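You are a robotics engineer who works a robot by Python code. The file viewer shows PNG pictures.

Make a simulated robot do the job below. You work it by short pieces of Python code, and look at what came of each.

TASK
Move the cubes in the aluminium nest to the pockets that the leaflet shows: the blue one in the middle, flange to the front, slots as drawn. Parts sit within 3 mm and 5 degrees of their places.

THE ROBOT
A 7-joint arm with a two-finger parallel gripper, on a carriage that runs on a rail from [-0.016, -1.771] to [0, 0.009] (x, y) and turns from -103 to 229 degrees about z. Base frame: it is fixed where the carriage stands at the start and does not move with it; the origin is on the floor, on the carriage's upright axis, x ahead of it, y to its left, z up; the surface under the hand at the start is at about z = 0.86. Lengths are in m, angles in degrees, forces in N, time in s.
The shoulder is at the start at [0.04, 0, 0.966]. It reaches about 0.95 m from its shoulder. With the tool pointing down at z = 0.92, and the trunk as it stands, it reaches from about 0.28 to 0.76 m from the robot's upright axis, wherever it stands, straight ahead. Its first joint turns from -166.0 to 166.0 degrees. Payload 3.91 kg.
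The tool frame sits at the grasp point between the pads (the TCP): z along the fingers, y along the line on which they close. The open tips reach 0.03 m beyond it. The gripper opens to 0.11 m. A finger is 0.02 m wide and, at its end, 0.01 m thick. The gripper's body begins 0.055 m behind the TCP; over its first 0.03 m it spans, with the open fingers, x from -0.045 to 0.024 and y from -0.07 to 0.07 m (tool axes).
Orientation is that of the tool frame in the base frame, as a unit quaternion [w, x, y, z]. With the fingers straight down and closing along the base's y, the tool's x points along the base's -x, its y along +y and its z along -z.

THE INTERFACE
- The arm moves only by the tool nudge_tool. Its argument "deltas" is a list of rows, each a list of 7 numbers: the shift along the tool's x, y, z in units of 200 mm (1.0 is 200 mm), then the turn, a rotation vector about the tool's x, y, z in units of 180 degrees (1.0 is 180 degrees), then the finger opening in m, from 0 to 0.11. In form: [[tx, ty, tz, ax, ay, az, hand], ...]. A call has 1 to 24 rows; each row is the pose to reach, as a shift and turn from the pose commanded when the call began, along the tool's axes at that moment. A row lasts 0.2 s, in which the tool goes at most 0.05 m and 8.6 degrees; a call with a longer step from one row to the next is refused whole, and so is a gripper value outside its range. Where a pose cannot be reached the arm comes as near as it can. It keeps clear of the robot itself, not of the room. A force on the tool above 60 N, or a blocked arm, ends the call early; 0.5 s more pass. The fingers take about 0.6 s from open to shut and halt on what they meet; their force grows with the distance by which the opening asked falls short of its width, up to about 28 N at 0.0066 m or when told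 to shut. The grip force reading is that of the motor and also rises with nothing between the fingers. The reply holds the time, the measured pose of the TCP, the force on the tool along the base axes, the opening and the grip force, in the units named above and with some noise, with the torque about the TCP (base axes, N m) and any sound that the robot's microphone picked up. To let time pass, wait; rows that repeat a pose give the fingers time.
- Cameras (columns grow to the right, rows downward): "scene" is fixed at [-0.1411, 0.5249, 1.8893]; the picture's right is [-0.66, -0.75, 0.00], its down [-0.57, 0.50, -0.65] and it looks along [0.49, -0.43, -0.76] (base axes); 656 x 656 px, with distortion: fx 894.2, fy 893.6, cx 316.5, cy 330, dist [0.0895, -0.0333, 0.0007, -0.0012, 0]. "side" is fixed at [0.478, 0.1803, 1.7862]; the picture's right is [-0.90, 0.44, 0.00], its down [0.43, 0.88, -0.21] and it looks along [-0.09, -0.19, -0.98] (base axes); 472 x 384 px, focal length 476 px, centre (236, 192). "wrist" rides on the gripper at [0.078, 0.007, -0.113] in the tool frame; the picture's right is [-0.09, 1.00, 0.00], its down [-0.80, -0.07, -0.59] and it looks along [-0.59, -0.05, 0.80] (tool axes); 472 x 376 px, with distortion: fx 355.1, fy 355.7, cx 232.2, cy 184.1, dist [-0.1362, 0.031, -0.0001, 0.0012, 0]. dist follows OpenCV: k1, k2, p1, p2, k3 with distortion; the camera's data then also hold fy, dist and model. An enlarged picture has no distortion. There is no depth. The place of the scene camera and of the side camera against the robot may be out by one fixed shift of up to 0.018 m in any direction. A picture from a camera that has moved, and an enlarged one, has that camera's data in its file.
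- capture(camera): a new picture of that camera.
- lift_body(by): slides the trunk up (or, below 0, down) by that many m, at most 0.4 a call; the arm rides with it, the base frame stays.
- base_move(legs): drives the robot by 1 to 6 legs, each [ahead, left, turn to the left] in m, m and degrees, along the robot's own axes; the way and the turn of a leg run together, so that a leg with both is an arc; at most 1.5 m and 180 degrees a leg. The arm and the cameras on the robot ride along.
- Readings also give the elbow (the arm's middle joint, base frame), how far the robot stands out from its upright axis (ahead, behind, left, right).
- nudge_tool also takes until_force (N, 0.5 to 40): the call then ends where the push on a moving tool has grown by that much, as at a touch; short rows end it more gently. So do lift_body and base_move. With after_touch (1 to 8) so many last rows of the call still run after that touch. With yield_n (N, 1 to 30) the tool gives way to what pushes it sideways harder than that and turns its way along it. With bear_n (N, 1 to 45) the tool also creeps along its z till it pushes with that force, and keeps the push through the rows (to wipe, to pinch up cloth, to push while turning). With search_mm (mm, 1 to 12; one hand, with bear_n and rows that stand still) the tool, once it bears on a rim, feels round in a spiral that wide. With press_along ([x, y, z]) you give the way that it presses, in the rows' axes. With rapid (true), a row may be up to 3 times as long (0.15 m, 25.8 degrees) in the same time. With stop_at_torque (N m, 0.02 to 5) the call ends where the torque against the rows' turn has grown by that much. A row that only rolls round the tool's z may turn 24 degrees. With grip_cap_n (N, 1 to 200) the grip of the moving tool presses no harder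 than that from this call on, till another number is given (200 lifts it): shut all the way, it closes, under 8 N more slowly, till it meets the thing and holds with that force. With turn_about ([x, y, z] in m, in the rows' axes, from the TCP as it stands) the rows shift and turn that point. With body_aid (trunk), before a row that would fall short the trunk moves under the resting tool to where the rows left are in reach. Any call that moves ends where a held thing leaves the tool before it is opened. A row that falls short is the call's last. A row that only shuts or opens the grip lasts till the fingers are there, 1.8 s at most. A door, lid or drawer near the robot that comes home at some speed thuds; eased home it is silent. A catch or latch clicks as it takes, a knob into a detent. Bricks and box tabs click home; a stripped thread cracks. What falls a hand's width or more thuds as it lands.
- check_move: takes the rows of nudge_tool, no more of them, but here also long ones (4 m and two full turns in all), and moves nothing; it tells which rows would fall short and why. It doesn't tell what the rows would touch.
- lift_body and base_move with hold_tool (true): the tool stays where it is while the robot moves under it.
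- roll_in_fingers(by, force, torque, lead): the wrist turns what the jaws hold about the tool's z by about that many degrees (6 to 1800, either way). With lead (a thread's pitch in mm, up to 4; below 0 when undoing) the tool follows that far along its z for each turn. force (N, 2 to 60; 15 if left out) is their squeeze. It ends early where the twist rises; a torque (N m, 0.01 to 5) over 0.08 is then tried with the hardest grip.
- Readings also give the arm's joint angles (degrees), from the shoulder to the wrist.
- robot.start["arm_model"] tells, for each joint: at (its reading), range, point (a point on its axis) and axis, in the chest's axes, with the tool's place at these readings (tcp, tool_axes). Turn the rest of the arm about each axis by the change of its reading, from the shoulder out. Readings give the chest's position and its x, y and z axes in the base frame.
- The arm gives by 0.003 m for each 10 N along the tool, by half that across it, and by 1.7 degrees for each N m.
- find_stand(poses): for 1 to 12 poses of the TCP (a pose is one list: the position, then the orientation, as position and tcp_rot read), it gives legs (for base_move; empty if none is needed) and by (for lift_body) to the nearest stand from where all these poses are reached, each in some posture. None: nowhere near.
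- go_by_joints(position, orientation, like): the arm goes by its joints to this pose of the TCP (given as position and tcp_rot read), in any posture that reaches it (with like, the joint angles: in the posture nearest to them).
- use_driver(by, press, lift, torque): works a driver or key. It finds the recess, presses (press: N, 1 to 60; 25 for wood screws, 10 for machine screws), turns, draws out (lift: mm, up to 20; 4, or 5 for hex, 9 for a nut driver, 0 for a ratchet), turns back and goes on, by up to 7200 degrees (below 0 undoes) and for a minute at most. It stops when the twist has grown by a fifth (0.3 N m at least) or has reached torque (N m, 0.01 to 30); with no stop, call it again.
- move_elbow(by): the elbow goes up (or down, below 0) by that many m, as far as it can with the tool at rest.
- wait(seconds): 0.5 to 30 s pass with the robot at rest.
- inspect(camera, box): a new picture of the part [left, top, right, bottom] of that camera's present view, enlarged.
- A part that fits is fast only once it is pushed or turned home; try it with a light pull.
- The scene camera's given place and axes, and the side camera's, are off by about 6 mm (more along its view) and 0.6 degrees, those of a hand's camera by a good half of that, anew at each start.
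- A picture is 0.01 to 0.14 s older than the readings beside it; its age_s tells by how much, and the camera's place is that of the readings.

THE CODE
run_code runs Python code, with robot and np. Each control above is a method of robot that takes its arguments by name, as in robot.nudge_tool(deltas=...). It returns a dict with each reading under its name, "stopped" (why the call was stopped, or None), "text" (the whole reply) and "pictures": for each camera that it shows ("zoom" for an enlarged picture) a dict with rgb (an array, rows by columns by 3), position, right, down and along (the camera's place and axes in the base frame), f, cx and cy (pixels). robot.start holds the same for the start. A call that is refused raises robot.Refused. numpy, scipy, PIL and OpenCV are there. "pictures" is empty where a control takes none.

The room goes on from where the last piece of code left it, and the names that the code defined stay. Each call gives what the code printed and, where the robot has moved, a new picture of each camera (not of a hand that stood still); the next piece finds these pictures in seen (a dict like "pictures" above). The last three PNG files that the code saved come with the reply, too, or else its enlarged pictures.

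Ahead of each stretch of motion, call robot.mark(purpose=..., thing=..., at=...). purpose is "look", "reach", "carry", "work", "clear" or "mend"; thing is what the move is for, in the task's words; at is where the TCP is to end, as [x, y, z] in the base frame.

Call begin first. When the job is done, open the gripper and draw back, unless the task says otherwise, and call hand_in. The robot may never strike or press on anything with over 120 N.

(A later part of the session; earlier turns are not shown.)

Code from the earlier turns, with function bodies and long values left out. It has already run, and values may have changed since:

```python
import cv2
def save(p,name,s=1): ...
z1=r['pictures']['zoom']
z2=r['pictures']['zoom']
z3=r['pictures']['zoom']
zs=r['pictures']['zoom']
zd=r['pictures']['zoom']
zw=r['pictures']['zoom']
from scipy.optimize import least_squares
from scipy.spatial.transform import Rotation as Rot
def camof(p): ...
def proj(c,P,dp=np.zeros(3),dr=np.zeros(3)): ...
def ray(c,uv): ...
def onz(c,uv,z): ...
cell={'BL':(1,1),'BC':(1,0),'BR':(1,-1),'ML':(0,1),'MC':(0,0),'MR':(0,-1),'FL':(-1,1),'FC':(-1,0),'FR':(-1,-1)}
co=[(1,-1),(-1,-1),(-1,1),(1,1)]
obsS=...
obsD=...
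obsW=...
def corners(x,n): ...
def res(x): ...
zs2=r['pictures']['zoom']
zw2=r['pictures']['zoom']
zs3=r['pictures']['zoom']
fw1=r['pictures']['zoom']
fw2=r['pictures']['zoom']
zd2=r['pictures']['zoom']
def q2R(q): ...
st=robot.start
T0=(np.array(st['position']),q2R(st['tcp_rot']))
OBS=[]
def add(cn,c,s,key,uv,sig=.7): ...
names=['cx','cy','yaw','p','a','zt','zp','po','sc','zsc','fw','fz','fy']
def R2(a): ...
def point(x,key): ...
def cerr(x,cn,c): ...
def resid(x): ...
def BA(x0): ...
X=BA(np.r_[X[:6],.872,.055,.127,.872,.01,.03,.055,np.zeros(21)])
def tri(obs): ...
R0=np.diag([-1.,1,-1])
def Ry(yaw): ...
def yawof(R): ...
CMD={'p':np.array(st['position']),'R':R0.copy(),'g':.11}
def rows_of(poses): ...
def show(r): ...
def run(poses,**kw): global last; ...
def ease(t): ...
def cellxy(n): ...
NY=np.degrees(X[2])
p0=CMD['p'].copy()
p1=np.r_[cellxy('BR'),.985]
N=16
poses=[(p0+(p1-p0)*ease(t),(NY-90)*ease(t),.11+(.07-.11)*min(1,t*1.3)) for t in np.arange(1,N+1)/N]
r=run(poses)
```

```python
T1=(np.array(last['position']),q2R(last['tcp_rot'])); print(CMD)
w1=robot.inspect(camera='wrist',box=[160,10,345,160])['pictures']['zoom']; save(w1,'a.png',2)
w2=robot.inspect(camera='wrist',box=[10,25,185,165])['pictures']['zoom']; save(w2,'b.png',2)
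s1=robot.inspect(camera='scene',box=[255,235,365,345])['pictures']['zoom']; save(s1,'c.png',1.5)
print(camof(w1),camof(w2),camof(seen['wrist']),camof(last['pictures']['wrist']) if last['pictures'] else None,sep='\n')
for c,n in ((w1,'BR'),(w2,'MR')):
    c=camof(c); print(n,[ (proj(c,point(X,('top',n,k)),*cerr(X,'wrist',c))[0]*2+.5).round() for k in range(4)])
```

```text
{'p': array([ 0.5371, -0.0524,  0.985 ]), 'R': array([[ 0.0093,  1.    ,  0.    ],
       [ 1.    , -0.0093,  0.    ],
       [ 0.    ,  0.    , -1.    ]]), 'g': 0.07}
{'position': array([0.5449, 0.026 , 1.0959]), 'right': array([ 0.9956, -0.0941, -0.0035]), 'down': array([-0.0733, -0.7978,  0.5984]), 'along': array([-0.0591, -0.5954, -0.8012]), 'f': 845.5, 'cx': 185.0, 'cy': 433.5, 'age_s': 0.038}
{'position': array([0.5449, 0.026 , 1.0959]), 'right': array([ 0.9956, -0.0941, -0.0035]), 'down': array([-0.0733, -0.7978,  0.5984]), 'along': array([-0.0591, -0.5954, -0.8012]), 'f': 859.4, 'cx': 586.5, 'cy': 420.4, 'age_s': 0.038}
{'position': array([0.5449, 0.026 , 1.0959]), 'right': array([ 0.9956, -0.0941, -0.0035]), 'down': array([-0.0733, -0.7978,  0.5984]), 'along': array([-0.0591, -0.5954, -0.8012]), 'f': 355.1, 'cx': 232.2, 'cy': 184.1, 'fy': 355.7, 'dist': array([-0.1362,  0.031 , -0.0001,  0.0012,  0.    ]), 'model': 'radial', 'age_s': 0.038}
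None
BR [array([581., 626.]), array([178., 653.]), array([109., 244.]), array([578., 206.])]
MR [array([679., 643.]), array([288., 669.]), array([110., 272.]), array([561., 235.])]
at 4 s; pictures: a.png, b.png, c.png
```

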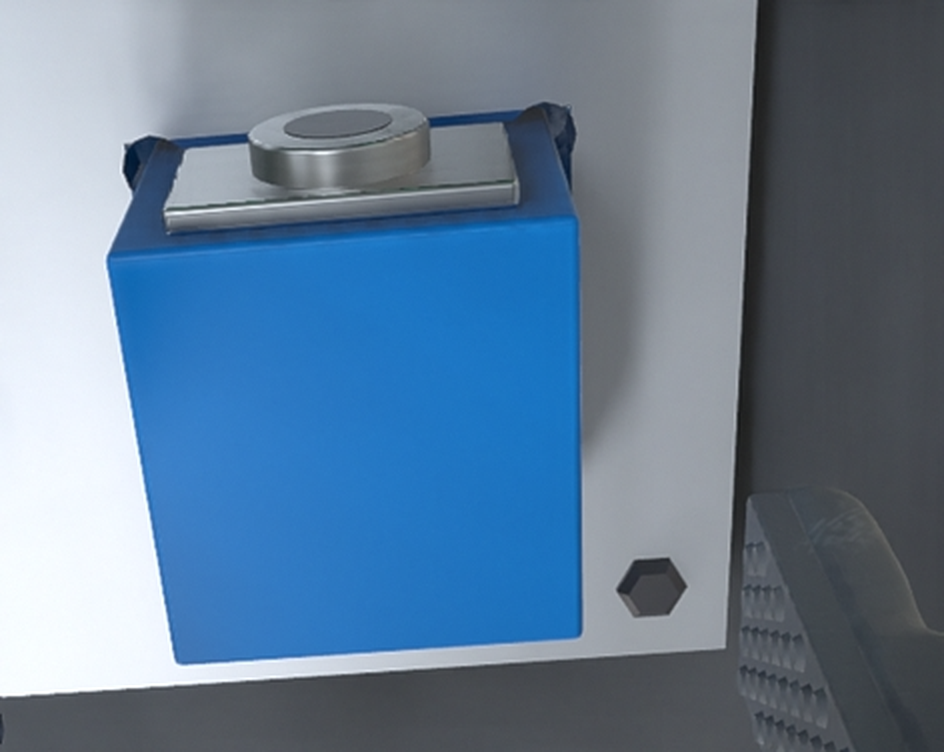

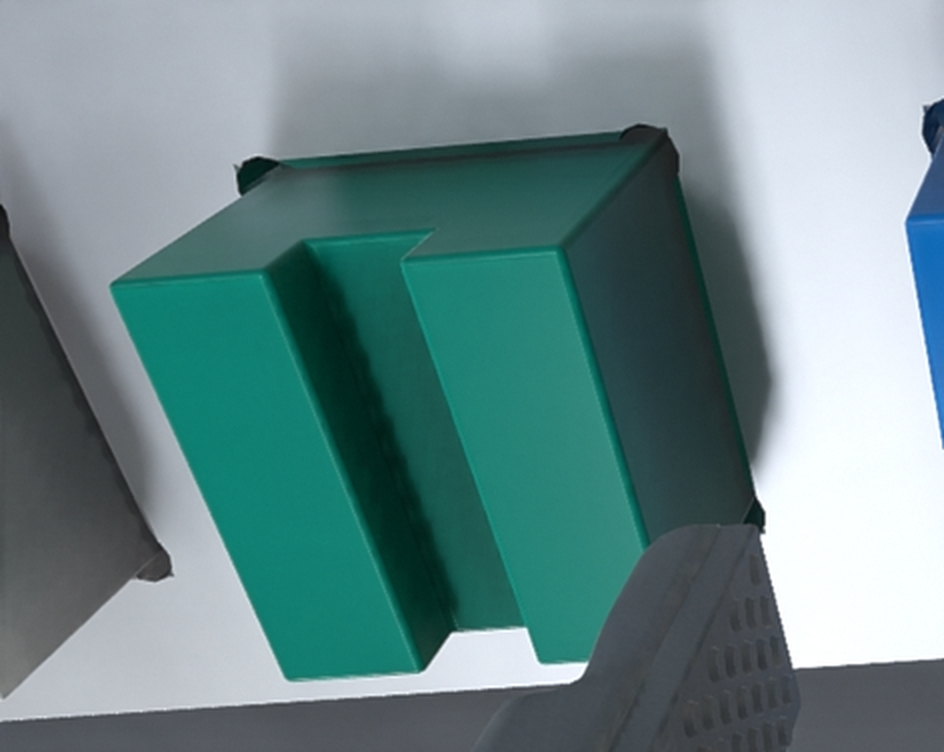

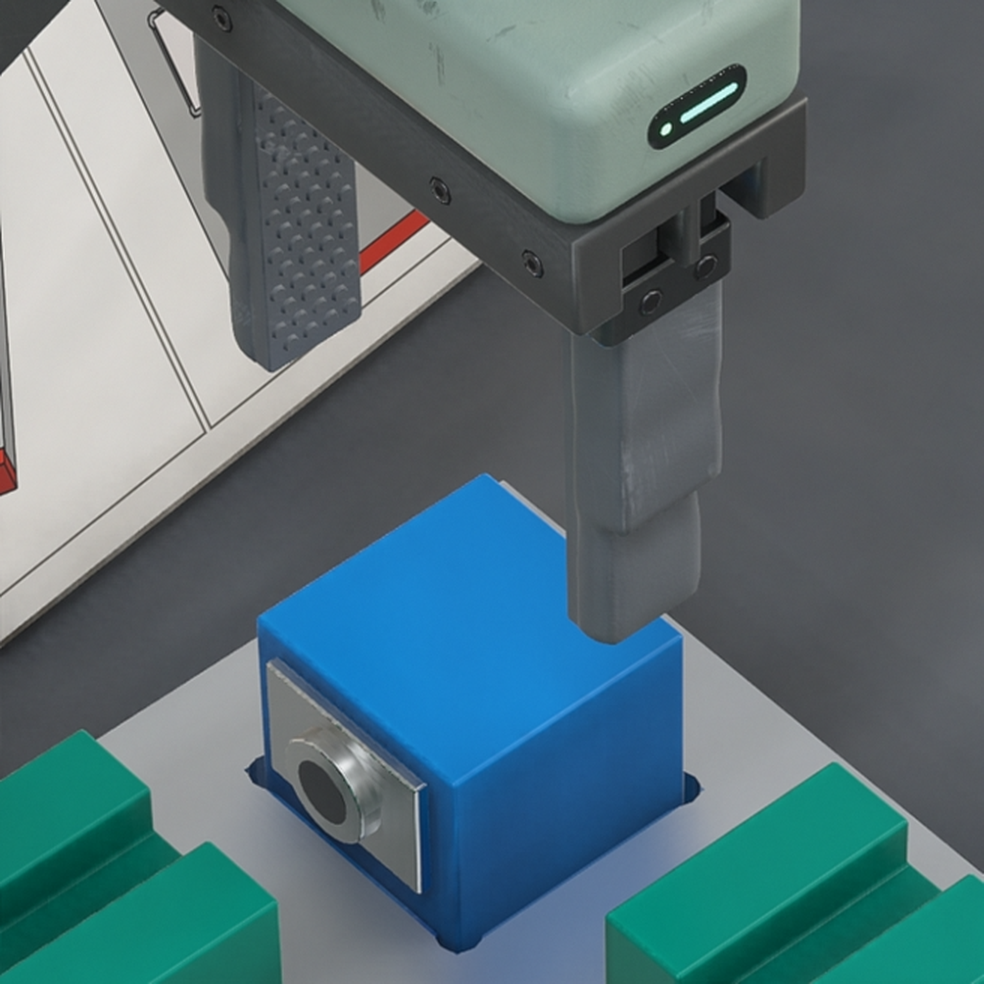

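```python
for k,uv in enumerate([(582,637),(175,665),(107,256),(579,216)]): add('wrist',w1,2,('top','BR',k),uv,1.2)
add('wrist',w1,2,('pock','BR',2),(123,142),1);add('wrist',w1,2,('pock','BR',3),(571,105),1);add('wrist',w1,2,('screw',0),(652,588),1)
for k,uv in ((1,(286,682)),(2,(109,284)),(3,(564,247))): add('wrist',w2,2,('top','MR',k),uv,1.2)
add('wrist',w2,2,('pock','MR',2),(233,164),1);add('wrist',w2,2,('pock','MR',3),(667,128),1);add('wrist',w2,2,('pock','MR',0),(765,533),1.2);add('wrist',w2,2,('pock','FR',0),(174,576),1);add('wrist',w2,2,('pock','BR',2),(922,107),1)
for k,uv in enumerate([(485,472),(682,636),(455,783),(257,617)]): add('scene',s1,1.5,('top','BR',k),uv,1.2)
for k,uv in ((1,(703,789)),(2,(458,953)),(3,(244,770))): add('scene',s1,1.5,('pock','BR',k),uv,1.)
T1s=(T1[0]+T1[1]@np.array([0,-(.11-.0711)/2,0]),T1[1])
add('scene',s1,1.5,('fin',T1s,1,1),(272,374),2);add('scene',s1,1.5,('fin',T1s,-1,1),(362,317),2)
X=BA(X)
print({n:cellxy(n) for n in cell})
c=camof(w1); dp,dr=cerr(X,'wrist',c)
def fixcam(cn,c):
    c=camof(c) if 'rgb' in c else dict(c); dp,dr=cerr(X,cn,c); R=Rot.from_rotvec(dr).as_matrix()
    c.update(position=c['position']+dp,right=R@c['right'],down=R@c['down'],along=R@c['along']); return c
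P=np.array([onz(fixcam('wrist',w1),(np.array(uv)+.5)/2-.5,X[5]) for uv in [(582,637),(175,665),(107,256),(579,216)]]); print(P,P.mean(0))
```

```text
cx 0.452 0.0003 | cy 0.0332 0.0004 | yaw -0.011 0.002 | p 0.0856 0.0003 | a 0.049 0.0002 | zt 0.9166 0.0018 | zp 0.8796 0.0019 | po 0.0543 0.0002 | sc 0.1234 0.0004 | zsc 0.8804 0.0019 | fw 0.0097 0.0001 | fz 0.03 0.0018 | fy 0.0554 0.0003 | 
yaw deg -0.6286698536134381 rms 0.8208275435783176
[[-0.0007 -0.0004  0.0038]
 [ 0.0029 -0.0041  0.0111]
 [-0.0001 -0.0009  0.0027]
 [-0.0017  0.006   0.0005]
 [ 0.003   0.0032  0.0011]
 [ 0.0033 -0.0078 -0.0068]
 [ 0.0043 -0.007  -0.0134]]
{'BL': array([0.5385, 0.1179]), 'BC': array([0.5376, 0.0323]), 'BR': array([ 0.5366, -0.0533]), 'ML': array([0.4529, 0.1188]), 'MC': array([0.452 , 0.0332]), 'MR': array([ 0.451 , -0.0524]), 'FL': array([0.3673, 0.1197]), 'FC': array([0.3664, 0.0341]), 'FR': array([ 0.3654, -0.0515])}
[[ 0.5612 -0.0781  0.9166]
 [ 0.5117 -0.0777  0.9166]
 [ 0.5125 -0.0286  0.9166]
 [ 0.5618 -0.0289  0.9166]] [ 0.5368 -0.0533  0.9166]
at 4 s; pictures: none, as the robot has not moved
```

```python
NY=np.degrees(X[2]); ZG=.918
def line(p1,y1,g,N):
    p0=CMD['p'].copy(); y0=yawof(CMD['R']); p1=np.array(p1); out=[]
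    for t in np.arange(1,N+1)/N:
        e=ease(min(1,t*1.6)); out.append((np.r_[p0[:2]+(p1-p0)[:2]*e,p0[2]+(p1-p0)[2]*ease(t)],y0+(y1-y0)*e,g))
    return out
tg=np.array([.5368,-.0533,ZG])
r=run(line(tg+[.0005,0,0],NY-90,.07,6))
e=tg-np.array(r['position']); print(e)
if np.abs(e[:2]).max()<.0012 and not r['stopped']:
    r=run([(CMD['p'],NY-90,0.)])
```

```text
t 5.0 pos [0.5355, -0.053, 0.9158] yaw -90.81 zaxis [-0.0029 -0.0056 -1.    ] F [0.2, 0.6, 0.2] T [0.01, 0.0, 0.03] w 0.0711 ff 0.1 stopped None
[ 0.0013 -0.0003  0.0022]
at 5 s; pictures: scene, wrist, side
```

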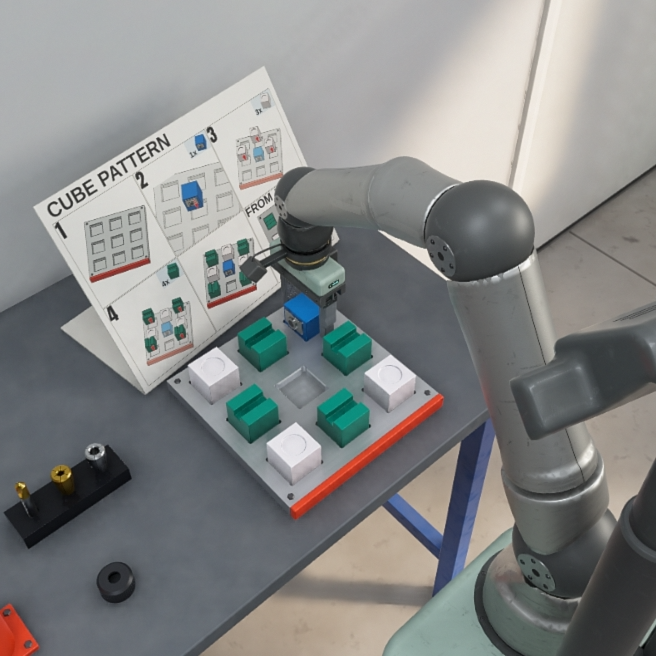

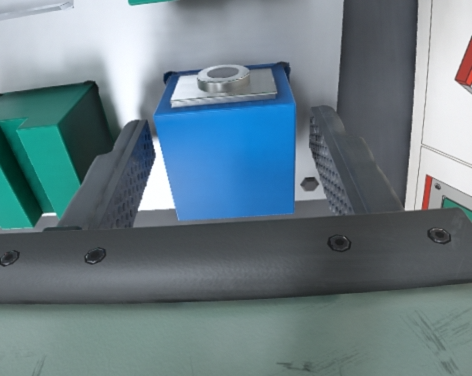

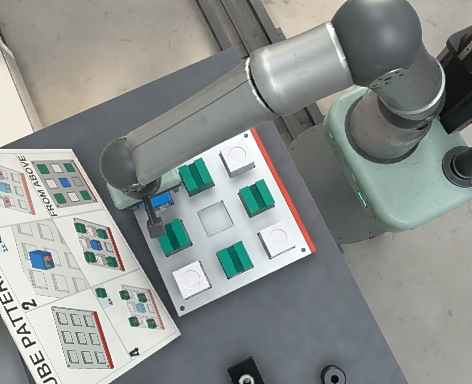

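```python
w3=robot.inspect(camera='wrist',box=[115,45,345,228])['pictures']['zoom']; save(w3,'a.png',2)
c=camof(w3); print(c)
print([ (proj(c,point(X,('top','BR',k)),*cerr(X,'wrist',c))[0]*2+.5).round() for k in range(4)])
print([ (proj(c,point(X,('pock','BR',k)),*cerr(X,'wrist',c))[0]*2+.5).round() for k in range(4)])
print(last['text'])
```

```text
{'position': array([0.5438, 0.0254, 1.0276]), 'right': array([ 0.9949, -0.101 , -0.0027]), 'down': array([-0.0794, -0.7978,  0.5977]), 'along': array([-0.0625, -0.5944, -0.8018]), 'f': 703.1, 'cx': 241.0, 'cy': 286.6, 'age_s': 0.043}
[array([728., 691.]), array([269., 718.]), array([168., 301.]), array([736., 256.])]
[array([711., 513.]), array([291., 541.]), array([205., 128.]), array([715.,  84.])]
time: 5.0
position: [0.5355, -0.053, 0.9158]
tcp_rot: [0.001, 0.712, 0.702, -0.003]
contact_force: [0.2, 0.6, 0.2]
torque: [0.01, 0.0, 0.03]
gripper_width: 0.0711
finger_force: 0.1
joint angles: [-0.7, 23.3, -8.5, 102.5, 3.9, 54.6, 81.5]
elbow: [0.2248, -0.0023, 1.2978]
joints allow a turn about the tool's z of: [140.0, -310.0]
trunk travel left (down, up): [-0.411, 0.179]
robot x, y, heading: [0.002, -0.0012, 0.1]
stands out: [0.592, 0.209, 0.243, 1.982]
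chest position: [-0.001, -0.0009, 0.9665]
chest axes: [[1.0, 0.0, -0.0001], [0.0, 1.0, 0.0], [0.0001, 0.0, 1.0]]
at 5 s; pictures: a.png
```

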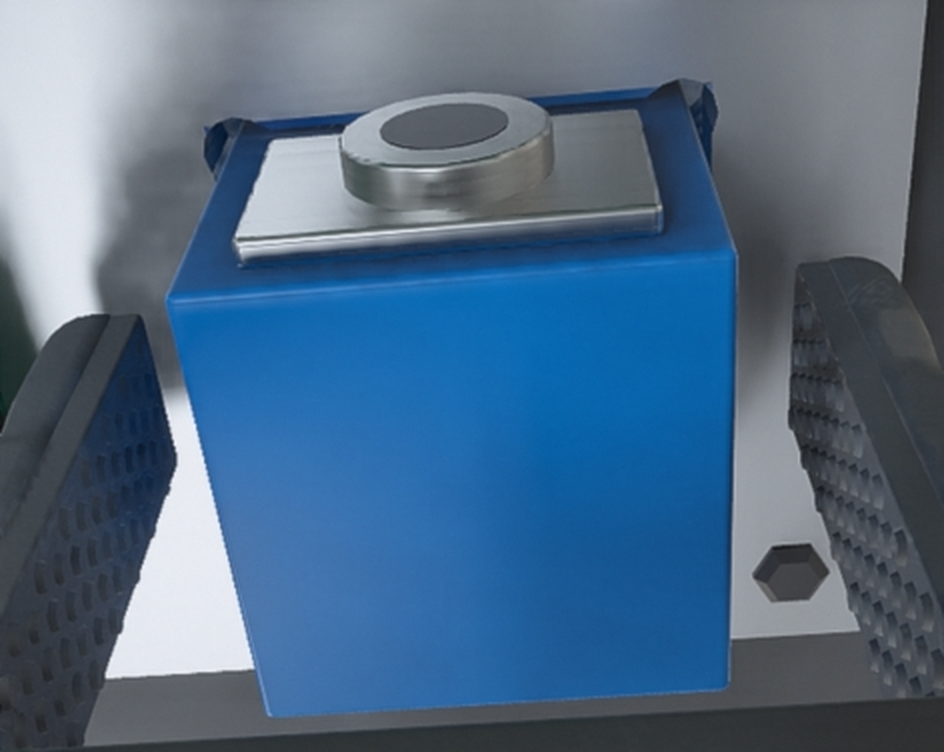

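```python
T2=(np.array(last['position']),q2R(last['tcp_rot']))
for k,uv in enumerate([(730,688),(269,718),(165,301),(738,252)]): add('wrist',w3,2,('top','BR',k),uv,1.2)
add('wrist',w3,2,('pock','BR',2),(204,126),1);add('wrist',w3,2,('pock','BR',3),(713,81),1);add('wrist',w3,2,('screw',0),(791,573),1)
def finT(T,w,s): return (T[0]+T[1]@np.array([0,-s*(.11-w)/2,0]),T[1])
add('wrist',w3,2,('fin',finT(T2,.0711,-1),1,-1),(141,315),1.5);add('wrist',w3,2,('fin',finT(T2,.0711,1),1,1),(797,265),1.5)
add('wrist',w3,2,('fin',finT(T2,.0711,-1),-1,-1),(177,466),1.5);add('wrist',w3,2,('fin',finT(T2,.0711,1),-1,1),(788,422),1.5)
X=BA(X); NY=np.degrees(X[2]); print(cellxy('BR'))
r=run([(CMD['p']+[.0013,-.0002,.0005],NY-90,0.)])
```

```text
cx 0.4517 0.0003 | cy 0.0335 0.0004 | yaw -0.0109 0.0022 | p 0.0858 0.0002 | a 0.0492 0.0001 | zt 0.9161 0.0018 | zp 0.8789 0.0018 | po 0.0544 0.0001 | sc 0.1237 0.0003 | zsc 0.8795 0.0019 | fw 0.0097 0.0002 | fz 0.0302 0.0018 | fy 0.0556 0.0002 | 
yaw deg -0.6262949459728755 rms 0.8652366033400007
[[-0.0009 -0.0002  0.0026]
 [ 0.0023 -0.0038  0.0107]
 [-0.0002 -0.0011  0.0032]
 [-0.0018  0.0058  0.0005]
 [ 0.0027  0.0031  0.0009]
 [ 0.0043 -0.007  -0.0059]
 [ 0.0038 -0.0061 -0.0118]]
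[ 0.5365 -0.0532]
t 6.1 pos [0.5354, -0.0539, 0.9163] yaw -90.81 zaxis [ 0.0014  0.0042 -1.    ] F [1.6, -0.5, 0.5] T [0.01, -0.04, -0.03] w 0.0497 ff 28.2 stopped None
at 6 s; pictures: scene, wrist, side
```

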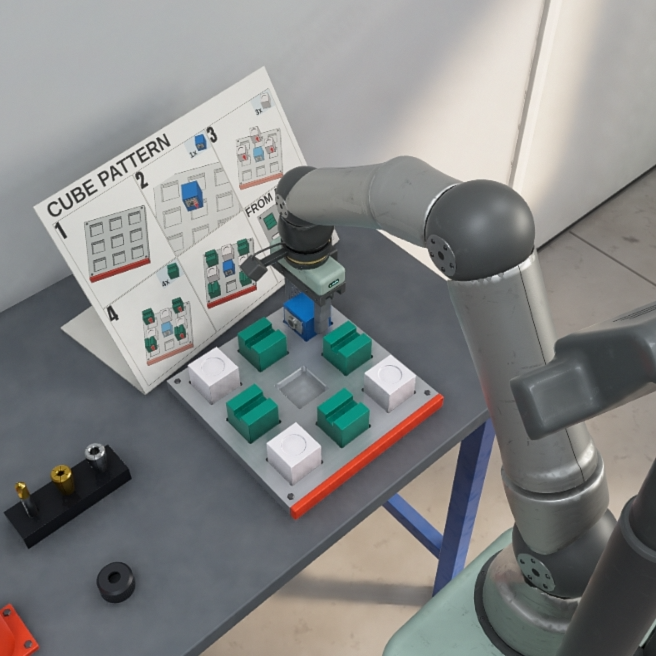

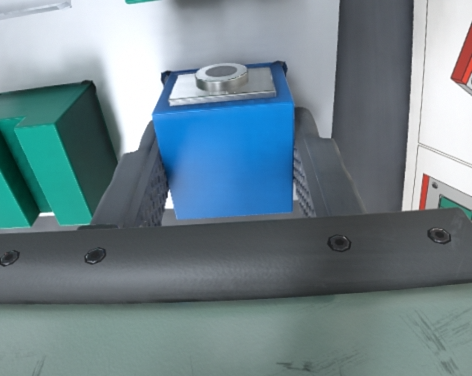

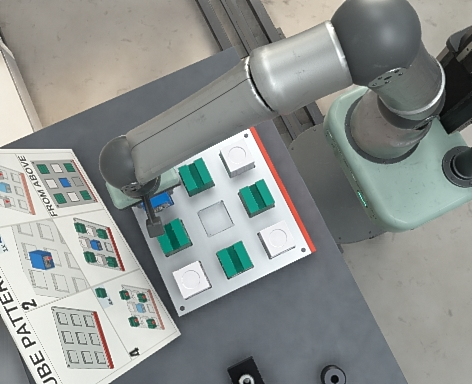

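```python
w4=robot.inspect(camera='wrist',box=[115,45,345,228])['pictures']['zoom']; save(w4,'a.png',2)
c=camof(w4); print(c)
print([ (proj(c,point(X,('top','BR',k)),*cerr(X,'wrist',c))[0]*2+.5).round() for k in range(4)])
print([ (proj(c,point(X,('pock','BR',k)),*cerr(X,'wrist',c))[0]*2+.5).round() for k in range(4)])
print(last['text'])
for T,w in ((T0,zw),(T1,w1),(T2,w3),((np.array(last['position']),q2R(last['tcp_rot'])),w4)):
    c=camof(w); print(T[1].T@(c['position']-T[0]),T[1].T@c['along'],T[1].T@c['right'])
```

```text
{'position': array([0.5451, 0.0237, 1.0296]), 'right': array([ 0.9951, -0.0995,  0.0015]), 'down': array([-0.0813, -0.8029,  0.5905]), 'along': array([-0.0575, -0.5877, -0.807 ]), 'f': 703.1, 'cx': 241.0, 'cy': 286.6, 'age_s': 0.04}
[array([708., 678.]), array([251., 706.]), array([147., 285.]), array([711., 240.])]
[array([693., 504.]), array([275., 533.]), array([187., 120.]), array([692.,  76.])]
time: 6.1
position: [0.5354, -0.0539, 0.9163]
tcp_rot: [-0.001, 0.712, 0.702, 0.002]
contact_force: [1.6, -0.5, 0.5]
torque: [0.01, -0.04, -0.03]
gripper_width: 0.0497
finger_force: 28.2
joint angles: [-0.4, 23.3, -8.3, 102.5, 4.3, 54.5, 81.0]
elbow: [0.2255, -0.0017, 1.3]
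joints allow a turn about the tool's z of: [140.0, -310.0]
trunk travel left (down, up): [-0.411, 0.179]
robot x, y, heading: [0.002, -0.0012, 0.1]
stands out: [0.592, 0.209, 0.243, 1.982]
chest position: [-0.0011, -0.0009, 0.9665]
chest axes: [[1.0, 0.0, 0.0], [0.0, 1.0, 0.0], [0.0, 0.0, 1.0]]
[ 0.0787  0.0067 -0.1114] [-0.5923 -0.0536  0.8039] [-0.088   0.9961  0.0016]
[ 0.0782  0.0086 -0.1118] [-0.5934 -0.0535  0.803 ] [-0.0885  0.9961  0.0009]
[ 0.0779  0.0069 -0.1123] [-0.5907 -0.0518  0.8053] [-0.0869  0.9962  0.0004]
[ 0.0782  0.0088 -0.113 ] [-0.5919 -0.0503  0.8044] [-0.0854  0.9964 -0.0005]
at 6 s; pictures: a.png
```

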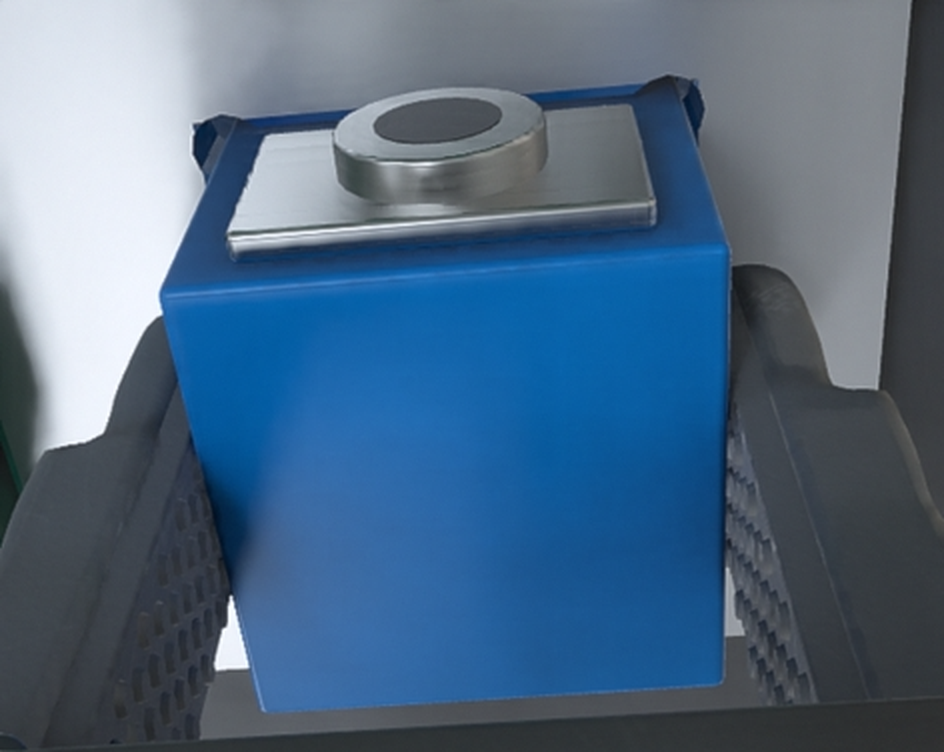

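```python
# views in commanded coordinates
VIEWS=[(np.array(st['position']),R0.copy()),(np.array([.5371,-.0524,.985]),Ry(-90.5309)),(np.array([.5373,-.0533,.918]),Ry(-90.6287)),(CMD['p'].copy(),CMD['R'].copy())]
keyz={1.2596:0,1.0959:1,1.0276:2,1.0296:3}
Mp=np.array([.0783,.0075,-.1122]); al=np.array([-.592,-.0523,.8042]); al/=np.linalg.norm(al); ri=np.array([-.0872,.9962,.0006]); ri-=al*(al@ri); ri/=np.linalg.norm(ri); MA=np.array([ri,np.cross(al,ri),al]).T
O2=[]
for cn,c,s,key,uv,sig in OBS:
    v=keyz[round(float(c['position'][2]),4)] if cn=='wrist' else None
    if key[0]=='fin':
        z=key[1][0][2]; vv=0 if z>1.1 else 1 if z>.95 else 2; key=('fin',vv,key[2],key[3],.11 if vv==0 else .0711)
    O2.append((cn,c,v,key,uv,sig))
def add2(c,v,key,uv,sig=1.,s=2,cn='wrist'): O2.append((cn,camof(c),v,key,(np.array(uv,float)+.5)/s-.5,sig))
add2(w4,3,('pock','BR',2),(192,123));add2(w4,3,('pock','BR',3),(699,79))
def vpose(x,v):
    e=x[34+6*v:40+6*v]; return VIEWS[v][0]+e[:3],Rot.from_rotvec(e[3:]).as_matrix()@VIEWS[v][1]
def wcam(x,c,T):
    A=T[1]@MA@Rot.from_rotvec(x[28:31]).as_matrix(); d={k:c[k] for k in ('f','cx','cy','fy','dist') if k in c}
    d.update(position=T[0]+T[1]@(Mp+MA@x[25:28]),right=A[:,0],down=A[:,1],along=A[:,2]); return d
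def resid(x):
    out=[]; Ts=[vpose(x,v) for v in range(len(VIEWS))]; cache={}
    for cn,c,v,key,uv,sig in O2:
        if key[0]=='fin': T=Ts[key[1]]; P=T[0]+T[1]@np.array([key[2]*x[10],key[3]*(x[12]-.055+key[4]/2),x[11]])
        else: P=point(x,key)
        kk=(cn,v,c['f'],c['cx'],c['cy'])
        if kk not in cache:
            if cn=='wrist': d=wcam(x,c,Ts[v]); cache[kk]=(d['position'],np.array([d['right'],d['down'],d['along']]))
            else: dp,dr=cerr(x,cn,c); cache[kk]=(c['position']+dp,np.array([c['right'],c['down'],c['along']])@Rot.from_rotvec(dr).as_matrix().T)
        p,A=cache[kk]; q=A@(P-p)
        out+=[(c['f']*q[0]/q[2]+c['cx']-uv[0])/sig,(c['f']*q[1]/q[2]+c['cy']-uv[1])/sig]
    for k,(sp,sr) in enumerate(((.004,.4),(.004,.4),(.0025,.3))):
        out+=list(x[13+6*k:16+6*k]/sp/np.array([1,1,1.5]))+list(x[16+6*k:19+6*k]/np.radians(sr))
    out+=list(x[31:34]/.008)+[(x[10]-.01)/.001,(x[11]-.03)/.001,(x[12]-.055)/.0005]
    out+=list((x[34:].reshape(-1,6)/np.array([.0005]*3+[.0025]*3)).ravel())
    return np.array(out)
def refit():
    global X,NY
    X=BA(np.r_[X,np.zeros(34+6*len(VIEWS)-len(X))]); NY=np.degrees(X[2])
refit()
def held(c,pts,s=2):
    d=wcam(X,camof(c),(np.zeros(3),R0))  # as if hand yaw 0; pts: far-left, near-left, near-right, far-right in picture
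    def r(q):
        P=np.array([[u*X[4]/2,v*X[4]/2,0] for u,v in co])@Rot.from_rotvec(q[3:]).as_matrix().T+q[:3]
        return np.r_[(proj(d,P)-((np.array(pts)+.5)/s-.5)).ravel(),q[3:]/.006]
    f=least_squares(r,np.zeros(6)); print('cube top in hand (mm, deg)',f.x[:3]*1e3,np.degrees(f.x[3:]),np.abs(f.fun).max()); return f.x
H=held(w4,[(262,713),(159,295),(729,247),(723,683)])
print({n:cellxy(n) for n in cell},CMD['p'])
```

```text
cx 0.4526 0.0005 | cy 0.0335 0.0006 | yaw -0.0088 0.0025 | p 0.0855 0.0003 | a 0.049 0.0002 | zt 0.9173 0.0012 | zp 0.88 0.0013 | po 0.0542 0.0002 | sc 0.1234 0.0005 | zsc 0.8808 0.0013 | fw 0.0097 0.0001 | fz 0.03 0.001 | fy 0.0554 0.0003 | 
yaw deg -0.5020195347669045 rms 0.7317503025331019
[[ 0.0005 -0.0005  0.0036]
 [ 0.003  -0.0073  0.0104]
 [-0.0003 -0.      0.0025]
 [-0.0033  0.0054 -0.0016]
 [ 0.0012  0.002   0.0016]
 [-0.     -0.0031 -0.0062]
 [ 0.0033 -0.0088 -0.0133]
 [ 0.0004 -0.      0.0003]
 [-0.0012  0.0012 -0.0003]
 [ 0.0005 -0.0002  0.0004]
 [-0.0001  0.0005  0.0032]
 [-0.0006  0.0001 -0.0007]
 [-0.0009 -0.0007 -0.0023]
 [-0.0004  0.0002 -0.0001]
 [ 0.0001  0.0002 -0.0002]]
cube top in hand (mm, deg) [-0.9644  0.0186 -0.0994] [-0.1235  0.1445  0.3076] 0.8946708019805368
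{'BL': array([0.5389, 0.1183]), 'BC': array([0.5381, 0.0328]), 'BR': array([ 0.5374, -0.0527]), 'ML': array([0.4534, 0.119 ]), 'MC': array([0.4526, 0.0335]), 'MR': array([ 0.4519, -0.052 ]), 'FL': array([0.3679, 0.1198]), 'FC': array([0.3671, 0.0343]), 'FR': array([ 0.3664, -0.0512])} [ 0.5386 -0.0535  0.9185]
at 6 s; pictures: none, as the robot has not moved
```

```python
def trap(t,a=.3):
    t=np.clip(t,0,1); v=1/(1-a)
    return v*t*t/(2*a) if t<a else 1-v*(1-t)**2/(2*a) if t>1-a else v*(t-a/2)
def arc(p1,y1,ztop,g0,g1,nup=5,nxy=7,ndn=5,lead=3.4,tail=3.2):
    p0=CMD['p'].copy(); y0=yawof(CMD['R']); p1=np.array(p1,float)
    if abs(y1-y0)>30: nxy=max(nxy,14)
    N=int(np.ceil(lead+nxy+tail)); out=[]
    for i in range(1,N+1):
        s=trap((i-lead)/(N-tail-lead),.25 if nxy>=14 else .4)
        z=p0[2]+(ztop-p0[2])*ease(min(1,i/nup))+(p1[2]-ztop)*ease(np.clip((i-(N-ndn))/ndn,0,1))
        out.append((np.r_[p0[:2]+(p1-p0)[:2]*s,z],y0+(y1-y0)*s,g0+(g1-g0)*s))
    return out
def target(n,H,yaw):
    bottom=H[:3]+Rot.from_rotvec(H[3:]).as_matrix()@np.array([0,0,-.04])
    return cellxy(n)-R2(np.radians(yaw))@bottom[:2]
ZG=.9185
yw=NY-.2; tg=target('MC',H,yw)
poses=arc([*tg,ZG+.019],yw,ZG+.066,0,0)
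for p in poses: print(p[0],round(p[1],1))
robot.mark(purpose='carry',thing='blue cube',at=[*map(float,tg),ZG])
r=run(poses)
w5=robot.inspect(camera='wrist',box=[115,25,345,228])['pictures']['zoom']; save(w5,'a.png',2)
def pred(c,keys):
    d=wcam(X,camof(c),(CMD['p'],CMD['R'])); print({k:(proj(d,point(X,k))[0]*2+.5).round().tolist() for k in keys})
pred(w5,[('pock','MC',k) for k in (1,2)])
```

```text
[ 0.5386 -0.0535  0.9254] -90.6
[ 0.5386 -0.0535  0.9417] -90.6
[ 0.5386 -0.0535  0.9613] -90.6
[ 0.5382 -0.0531  0.9776] -90.2
[ 0.5358 -0.0506  0.9845] -87.7
[ 0.5312 -0.0459  0.9845] -82.8
[ 0.5244 -0.039   0.9845] -75.6
[ 0.5166 -0.0309  0.9845] -67.3
[ 0.5087 -0.0229  0.9845] -59.0
[ 0.5009 -0.0148  0.9845] -50.7
[ 0.493  -0.0067  0.9845] -42.3
[0.4851 0.0013 0.9845] -34.0
[0.4773 0.0094 0.9845] -25.7
[0.4694 0.0174 0.9845] -17.4
[0.4623 0.0248 0.9845] -9.8
[0.4572 0.0299 0.9845] -4.4
[0.4544 0.0328 0.9796] -1.4
[0.4537 0.0336 0.968 ] -0.7
[0.4537 0.0336 0.954 ] -0.7
[0.4537 0.0336 0.9424] -0.7
[0.4537 0.0336 0.9375] -0.7
time: 7.3
position: [0.5353, -0.0523, 0.9817]
tcp_rot: [0.001, 0.702, 0.712, -0.001]
contact_force: [0.2, 0.8, 1.2]
torque: [-0.04, -0.02, 0.0]
gripper_width: 0.0002
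finger_force: 21.9
joint angles: [-1.0, 19.2, -8.7, 97.5, 3.0, 63.6, 80.6]
elbow: [0.2017, -0.0003, 1.3127]
joints allow a turn about the tool's z of: [100.0, -310.0]
trunk travel left (down, up): [-0.411, 0.179]
robot x, y, heading: [0.002, -0.0012, 0.1]
stands out: [0.592, 0.209, 0.243, 1.982]
chest position: [-0.0011, -0.0009, 0.9665]
chest axes: [[1.0, 0.0, 0.0001], [0.0, 1.0, 0.0], [-0.0001, 0.0, 1.0]]
stopped in row 5: the held thing left the tool; the commanded pose is now the measured one
t 7.3 pos [0.5353, -0.0523, 0.9817] yaw -89.19 zaxis [ 0.     -0.0028 -1.    ] F [0.2, 0.8, 1.2] T [-0.04, -0.02, 0.0] w 0.0002 ff 21.9 stopped stopped in row 5: the held thing left the tool; the commanded pose is now the measured one
{('pock', 'MC', 1): [887.0, -760.0], ('pock', 'MC', 2): [1368.0, -821.0]}
at 7 s; pictures: scene, wrist, side, a.png
```

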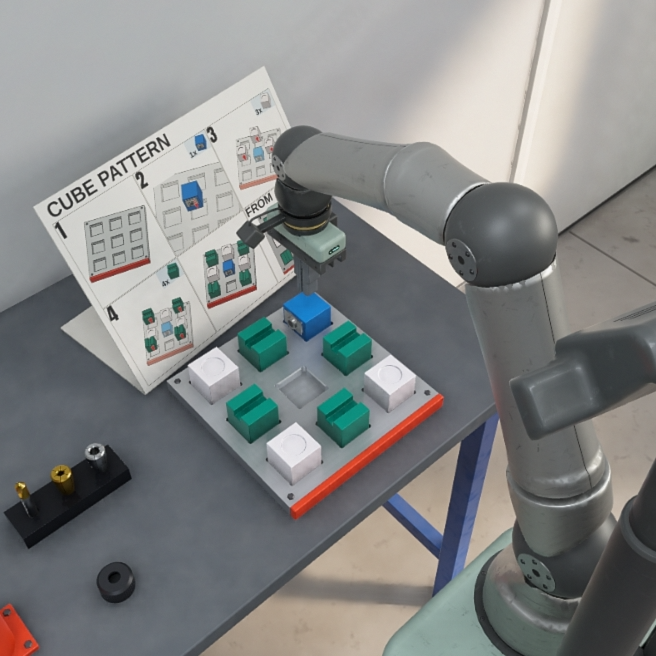

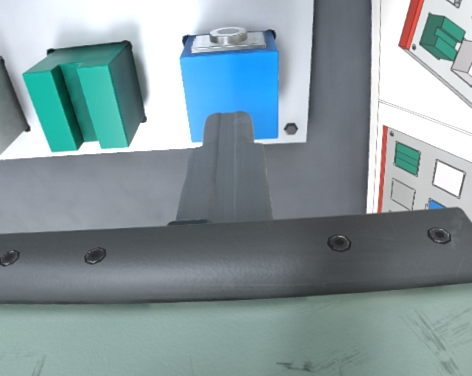

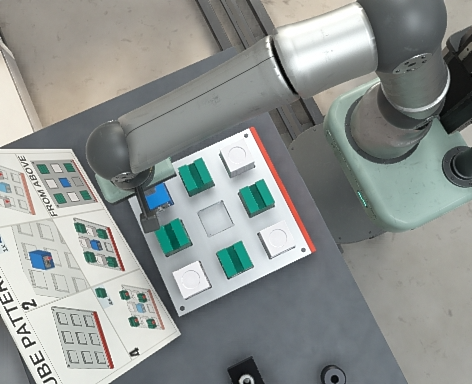

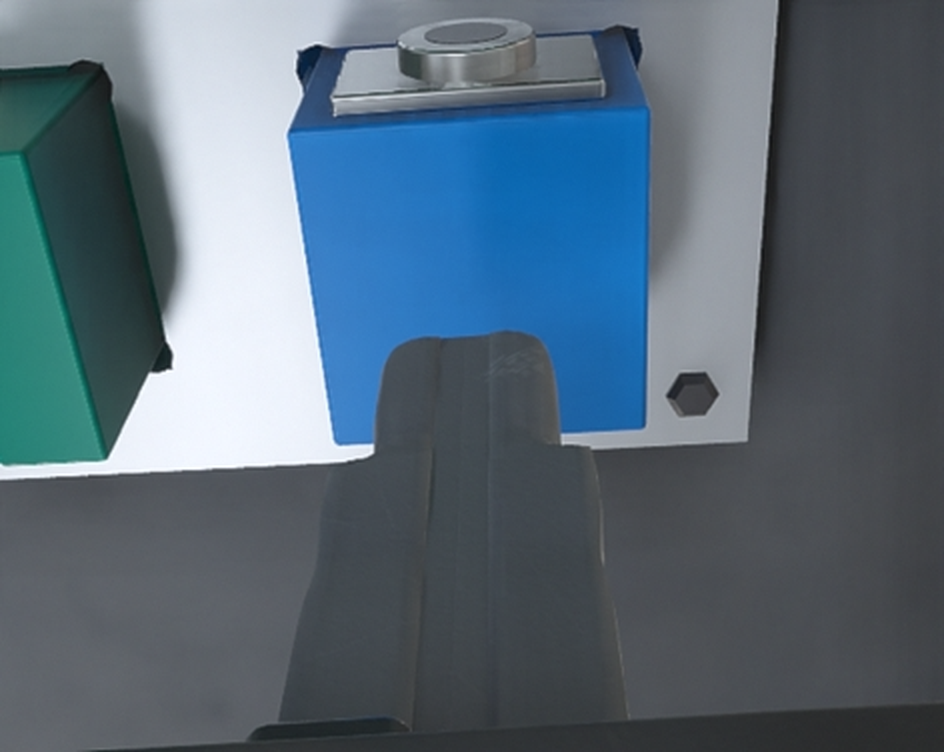

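```python
CMD.update(p=np.array(last['position']),R=q2R(last['tcp_rot']))
a=robot.inspect(camera='scene',box=[155,260,455,530])['pictures']['zoom']
d=np.abs(a['rgb'].astype(int)-zs['rgb'].astype(int)); save(np.clip(d*4,0,255).astype(np.uint8),'a.png',1.5)
b=robot.inspect(camera='scene',box=[255,235,365,345])['pictures']['zoom']; save(b,'b.png',1.5)
w6=robot.inspect(camera='wrist',box=[170,15,290,100])['pictures']['zoom']; save(w6,'c.png',2)
```

```text
at 7 s; pictures: a.png, b.png, c.png
```

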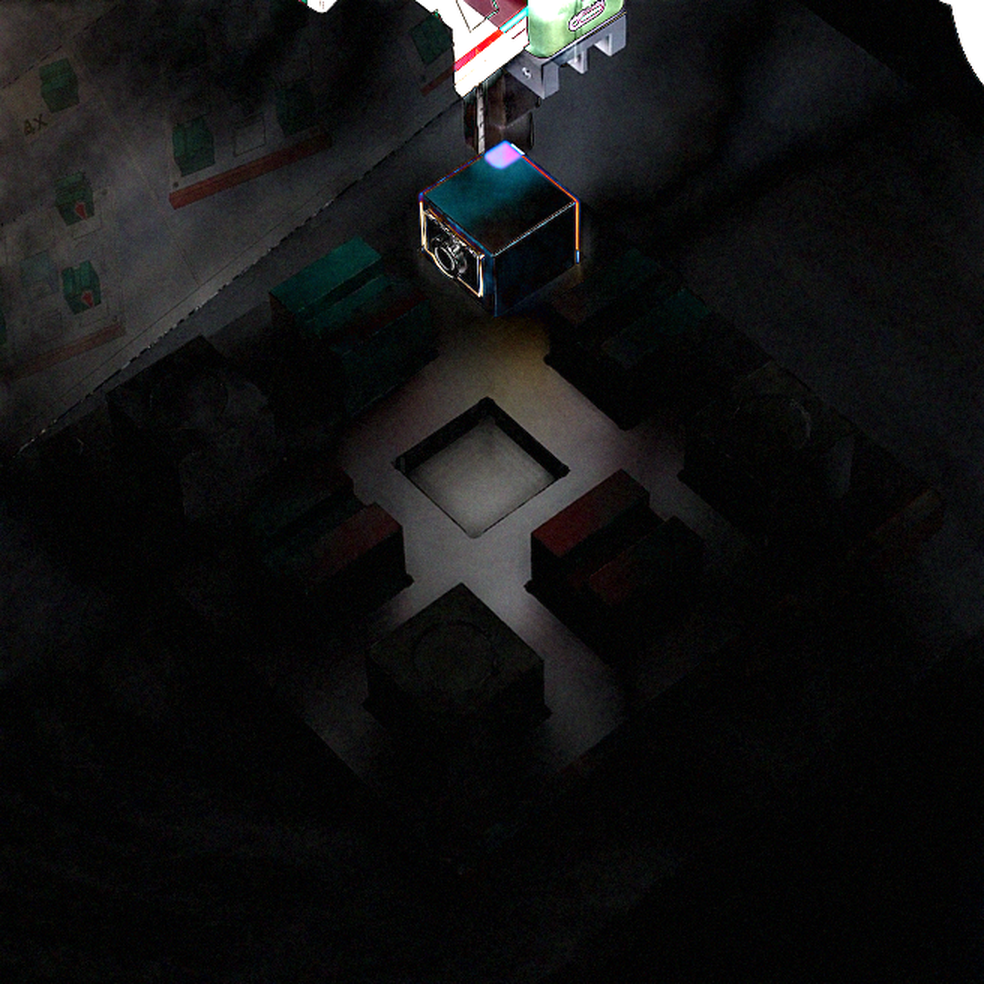

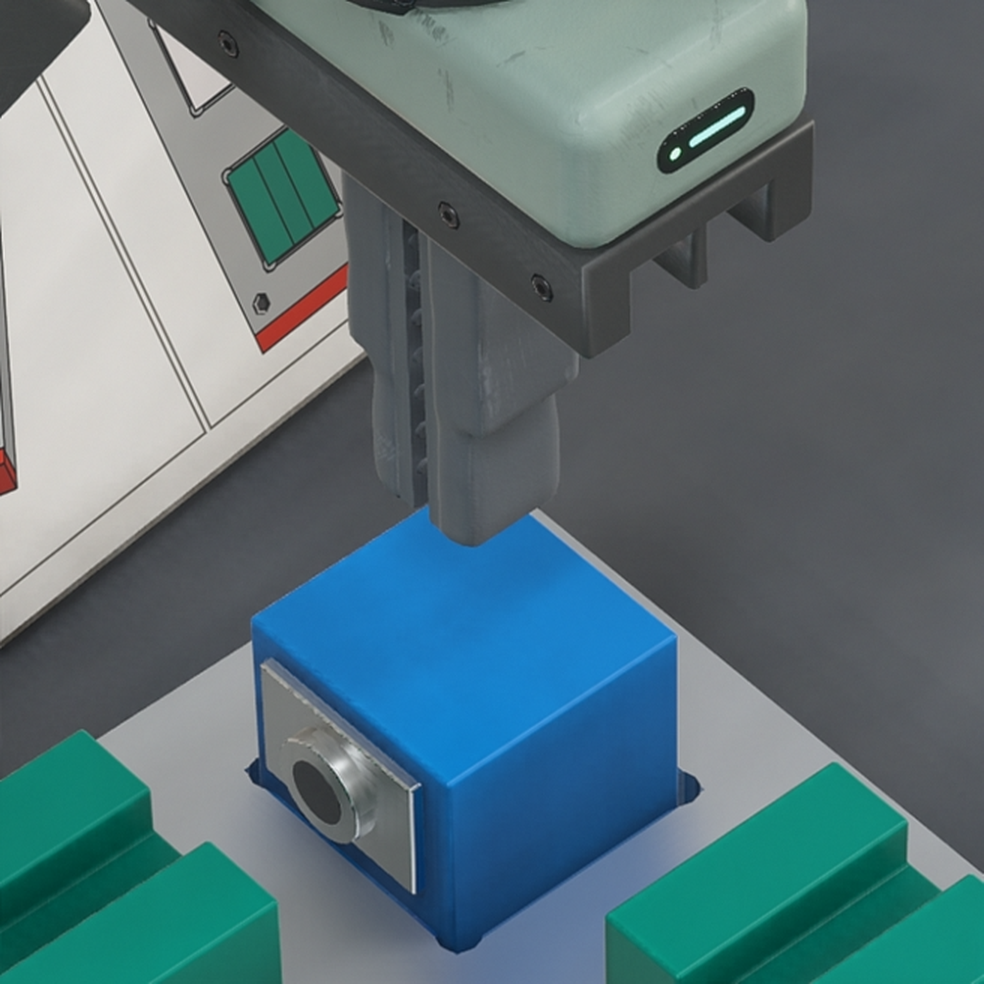

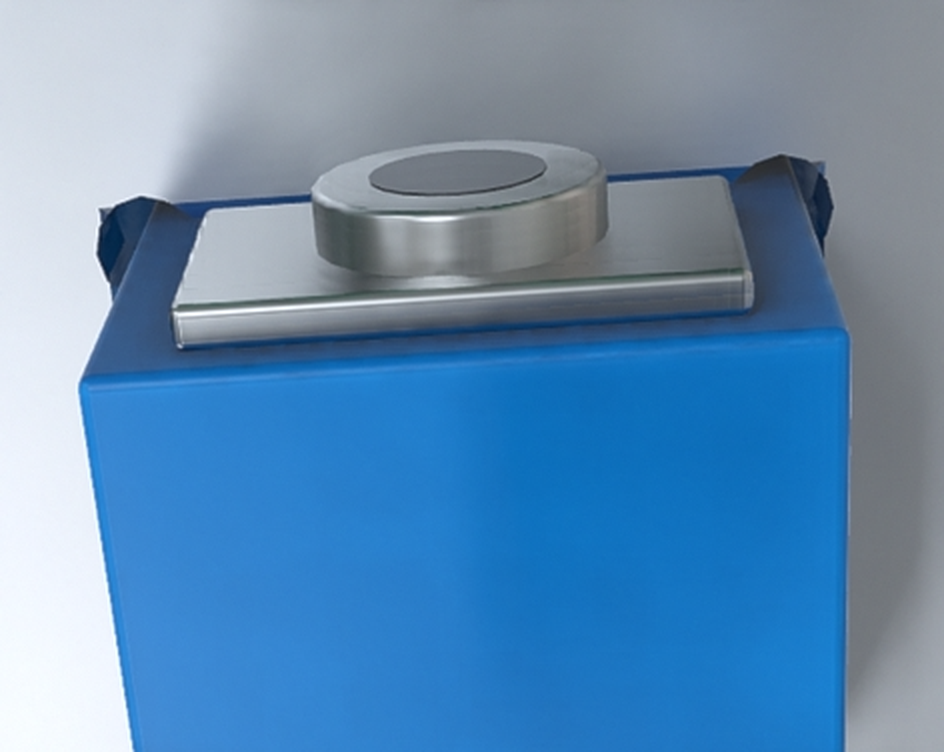

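```python
def locate(obs,p0,Rr,sp=.001,sr=.003):
    def T(q): return p0+q[:3],Rot.from_rotvec(q[3:]).as_matrix()@Rr
    def r(q): return np.r_[np.concatenate([proj(wcam(X,camof(c),T(q)),point(X,k))[0]-((np.array(uv)+.5)/2-.5) for c,k,uv in obs])/.7,q[:3]/sp,q[3:]/sr]
    f=least_squares(r,np.zeros(6)); p,R=T(f.x); print('located',p,'yaw %.2f'%yawof(R),R[:,2],'res',np.abs(f.fun).max()); return p,R
p,R=locate([(w5,('pock','BR',2),(297,50)),(w5,('pock','BR',3),(638,26)),(w5,('screw',0),(693,394)),(w5,('pock','MR',3),(103,63)),(w5,('pock','MR',0),(172,370)),(w6,('pock','BR',2),(98,208)),(w6,('pock','BR',3),(825,161))],np.array(last['position'])+[.0014,0,.0012],q2R(last['tcp_rot']))
d=wcam(X,camof(w5),(p,R))
P=np.array([onz(d,(np.array(uv)+.5)/2-.5,X[5]) for uv in [(646,429),(335,446),(287,133),(650,106)]]); print(P,P.mean(0),cellxy('BR'))
print(camof(w5))
# finger check in the grasp picture
im=cv2.resize(w4['rgb'],None,fx=2,fy=2,interpolation=cv2.INTER_CUBIC); im=np.clip(255*(im/255.)**.6,0,255).astype(np.uint8)
d=wcam(X,camof(w4),(np.zeros(3),R0))
for s in (-1,1):
    for z in np.arange(-.03,.04,.005):
        for x in (-.0097,.0097):
            u=proj(d,np.array([x,s*.0497/2,z]))[0]*2+.5; cv2.circle(im,(int(u[0]),int(u[1])),2,(255,0,0),-1)
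save(im,'a.png')
```

```text
located [ 0.5372 -0.0526  0.9817] yaw -89.27 [ 0.0018 -0.0034 -1.    ] res 1.168487164035781
[[ 0.5625 -0.0768  0.9173]
 [ 0.5131 -0.0765  0.9173]
 [ 0.5134 -0.0274  0.9173]
 [ 0.5628 -0.0273  0.9173]] [ 0.538  -0.052   0.9173] [ 0.5374 -0.0527]
{'position': array([0.5419, 0.026 , 1.0917]), 'right': array([ 0.9973, -0.0738, -0.0004]), 'down': array([-0.059 , -0.8   ,  0.5971]), 'along': array([-0.0444, -0.5955, -0.8021]), 'f': 634.6, 'cx': 240.5, 'cy': 296.5, 'age_s': 0.027}
at 7 s; pictures: a.png
```

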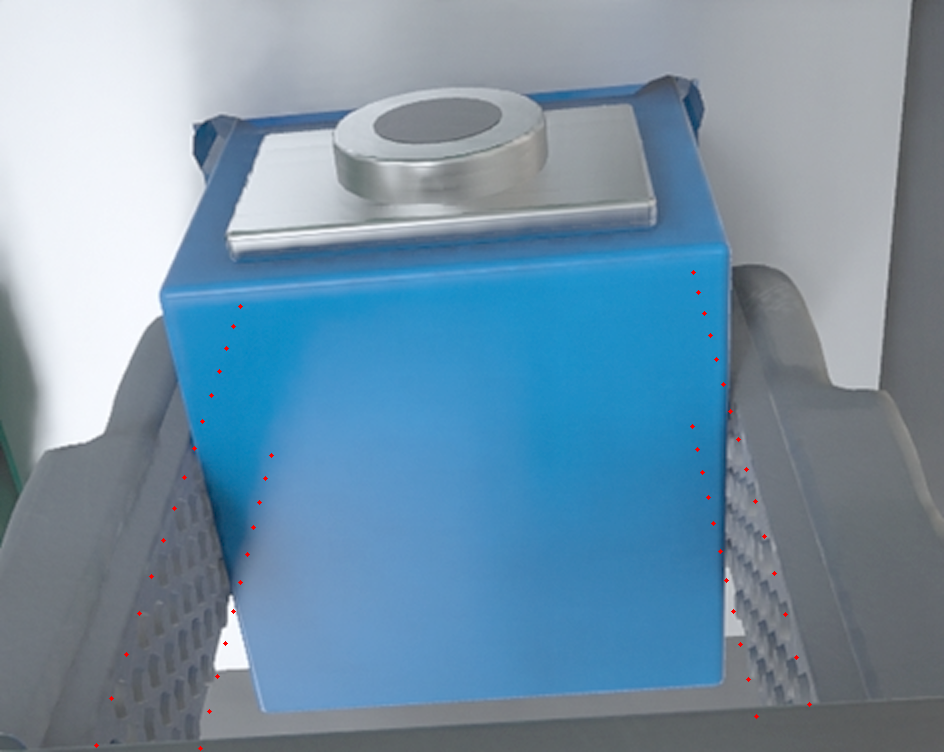

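```python
CMD.update(p=p,R=R)
ZG=.9155
robot.mark(purpose='mend',thing='blue cube',at=[.5375,-.052,ZG])
poses=line([.5375,-.052,ZG],NY-90,.068,8)
r=run([(CMD['p'].copy(),yawof(R),.068)]+poses,)
r=run([(CMD['p'].copy(),NY-90,0.)],grip_cap_n=200)
print(r['text'])
```

```text
t 9.5 pos [0.5362, -0.0506, 0.9136] yaw -90.65 zaxis [-0.0014 -0.0042 -1.    ] F [-0.6, 0.2, -0.4] T [0.04, 0.0, -0.01] w 0.0679 ff 0.0 stopped None
t 10.4 pos [0.536, -0.0506, 0.9136] yaw -90.65 zaxis [-0.0043 -0.0042 -1.    ] F [0.2, -1.0, -0.3] T [-0.01, -0.01, -0.02] w 0.0494 ff 28.2 stopped None
time: 10.4
position: [0.536, -0.0506, 0.9136]
tcp_rot: [0.0, 0.711, 0.703, -0.003]
contact_force: [0.2, -1.0, -0.3]
mean force: [-0.33, 0.25, 0.0]
torque: [-0.01, -0.01, -0.02]
gripper_width: 0.0494
finger_force: 28.2
joint angles: [-1.2, 23.5, -8.7, 102.7, 4.0, 54.2, 81.4]
elbow: [0.225, -0.001, 1.3004]
joints allow a turn about the tool's z of: [140.0, -310.0]
trunk travel left (down, up): [-0.411, 0.179]
robot x, y, heading: [0.002, -0.0012, 0.1]
stands out: [0.592, 0.209, 0.243, 1.982]
chest position: [-0.0011, -0.0009, 0.9665]
chest axes: [[1.0, 0.0, 0.0], [0.0, 1.0, 0.0], [0.0, 0.0, 1.0]]
at 10 s; pictures: scene, wrist, side
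```

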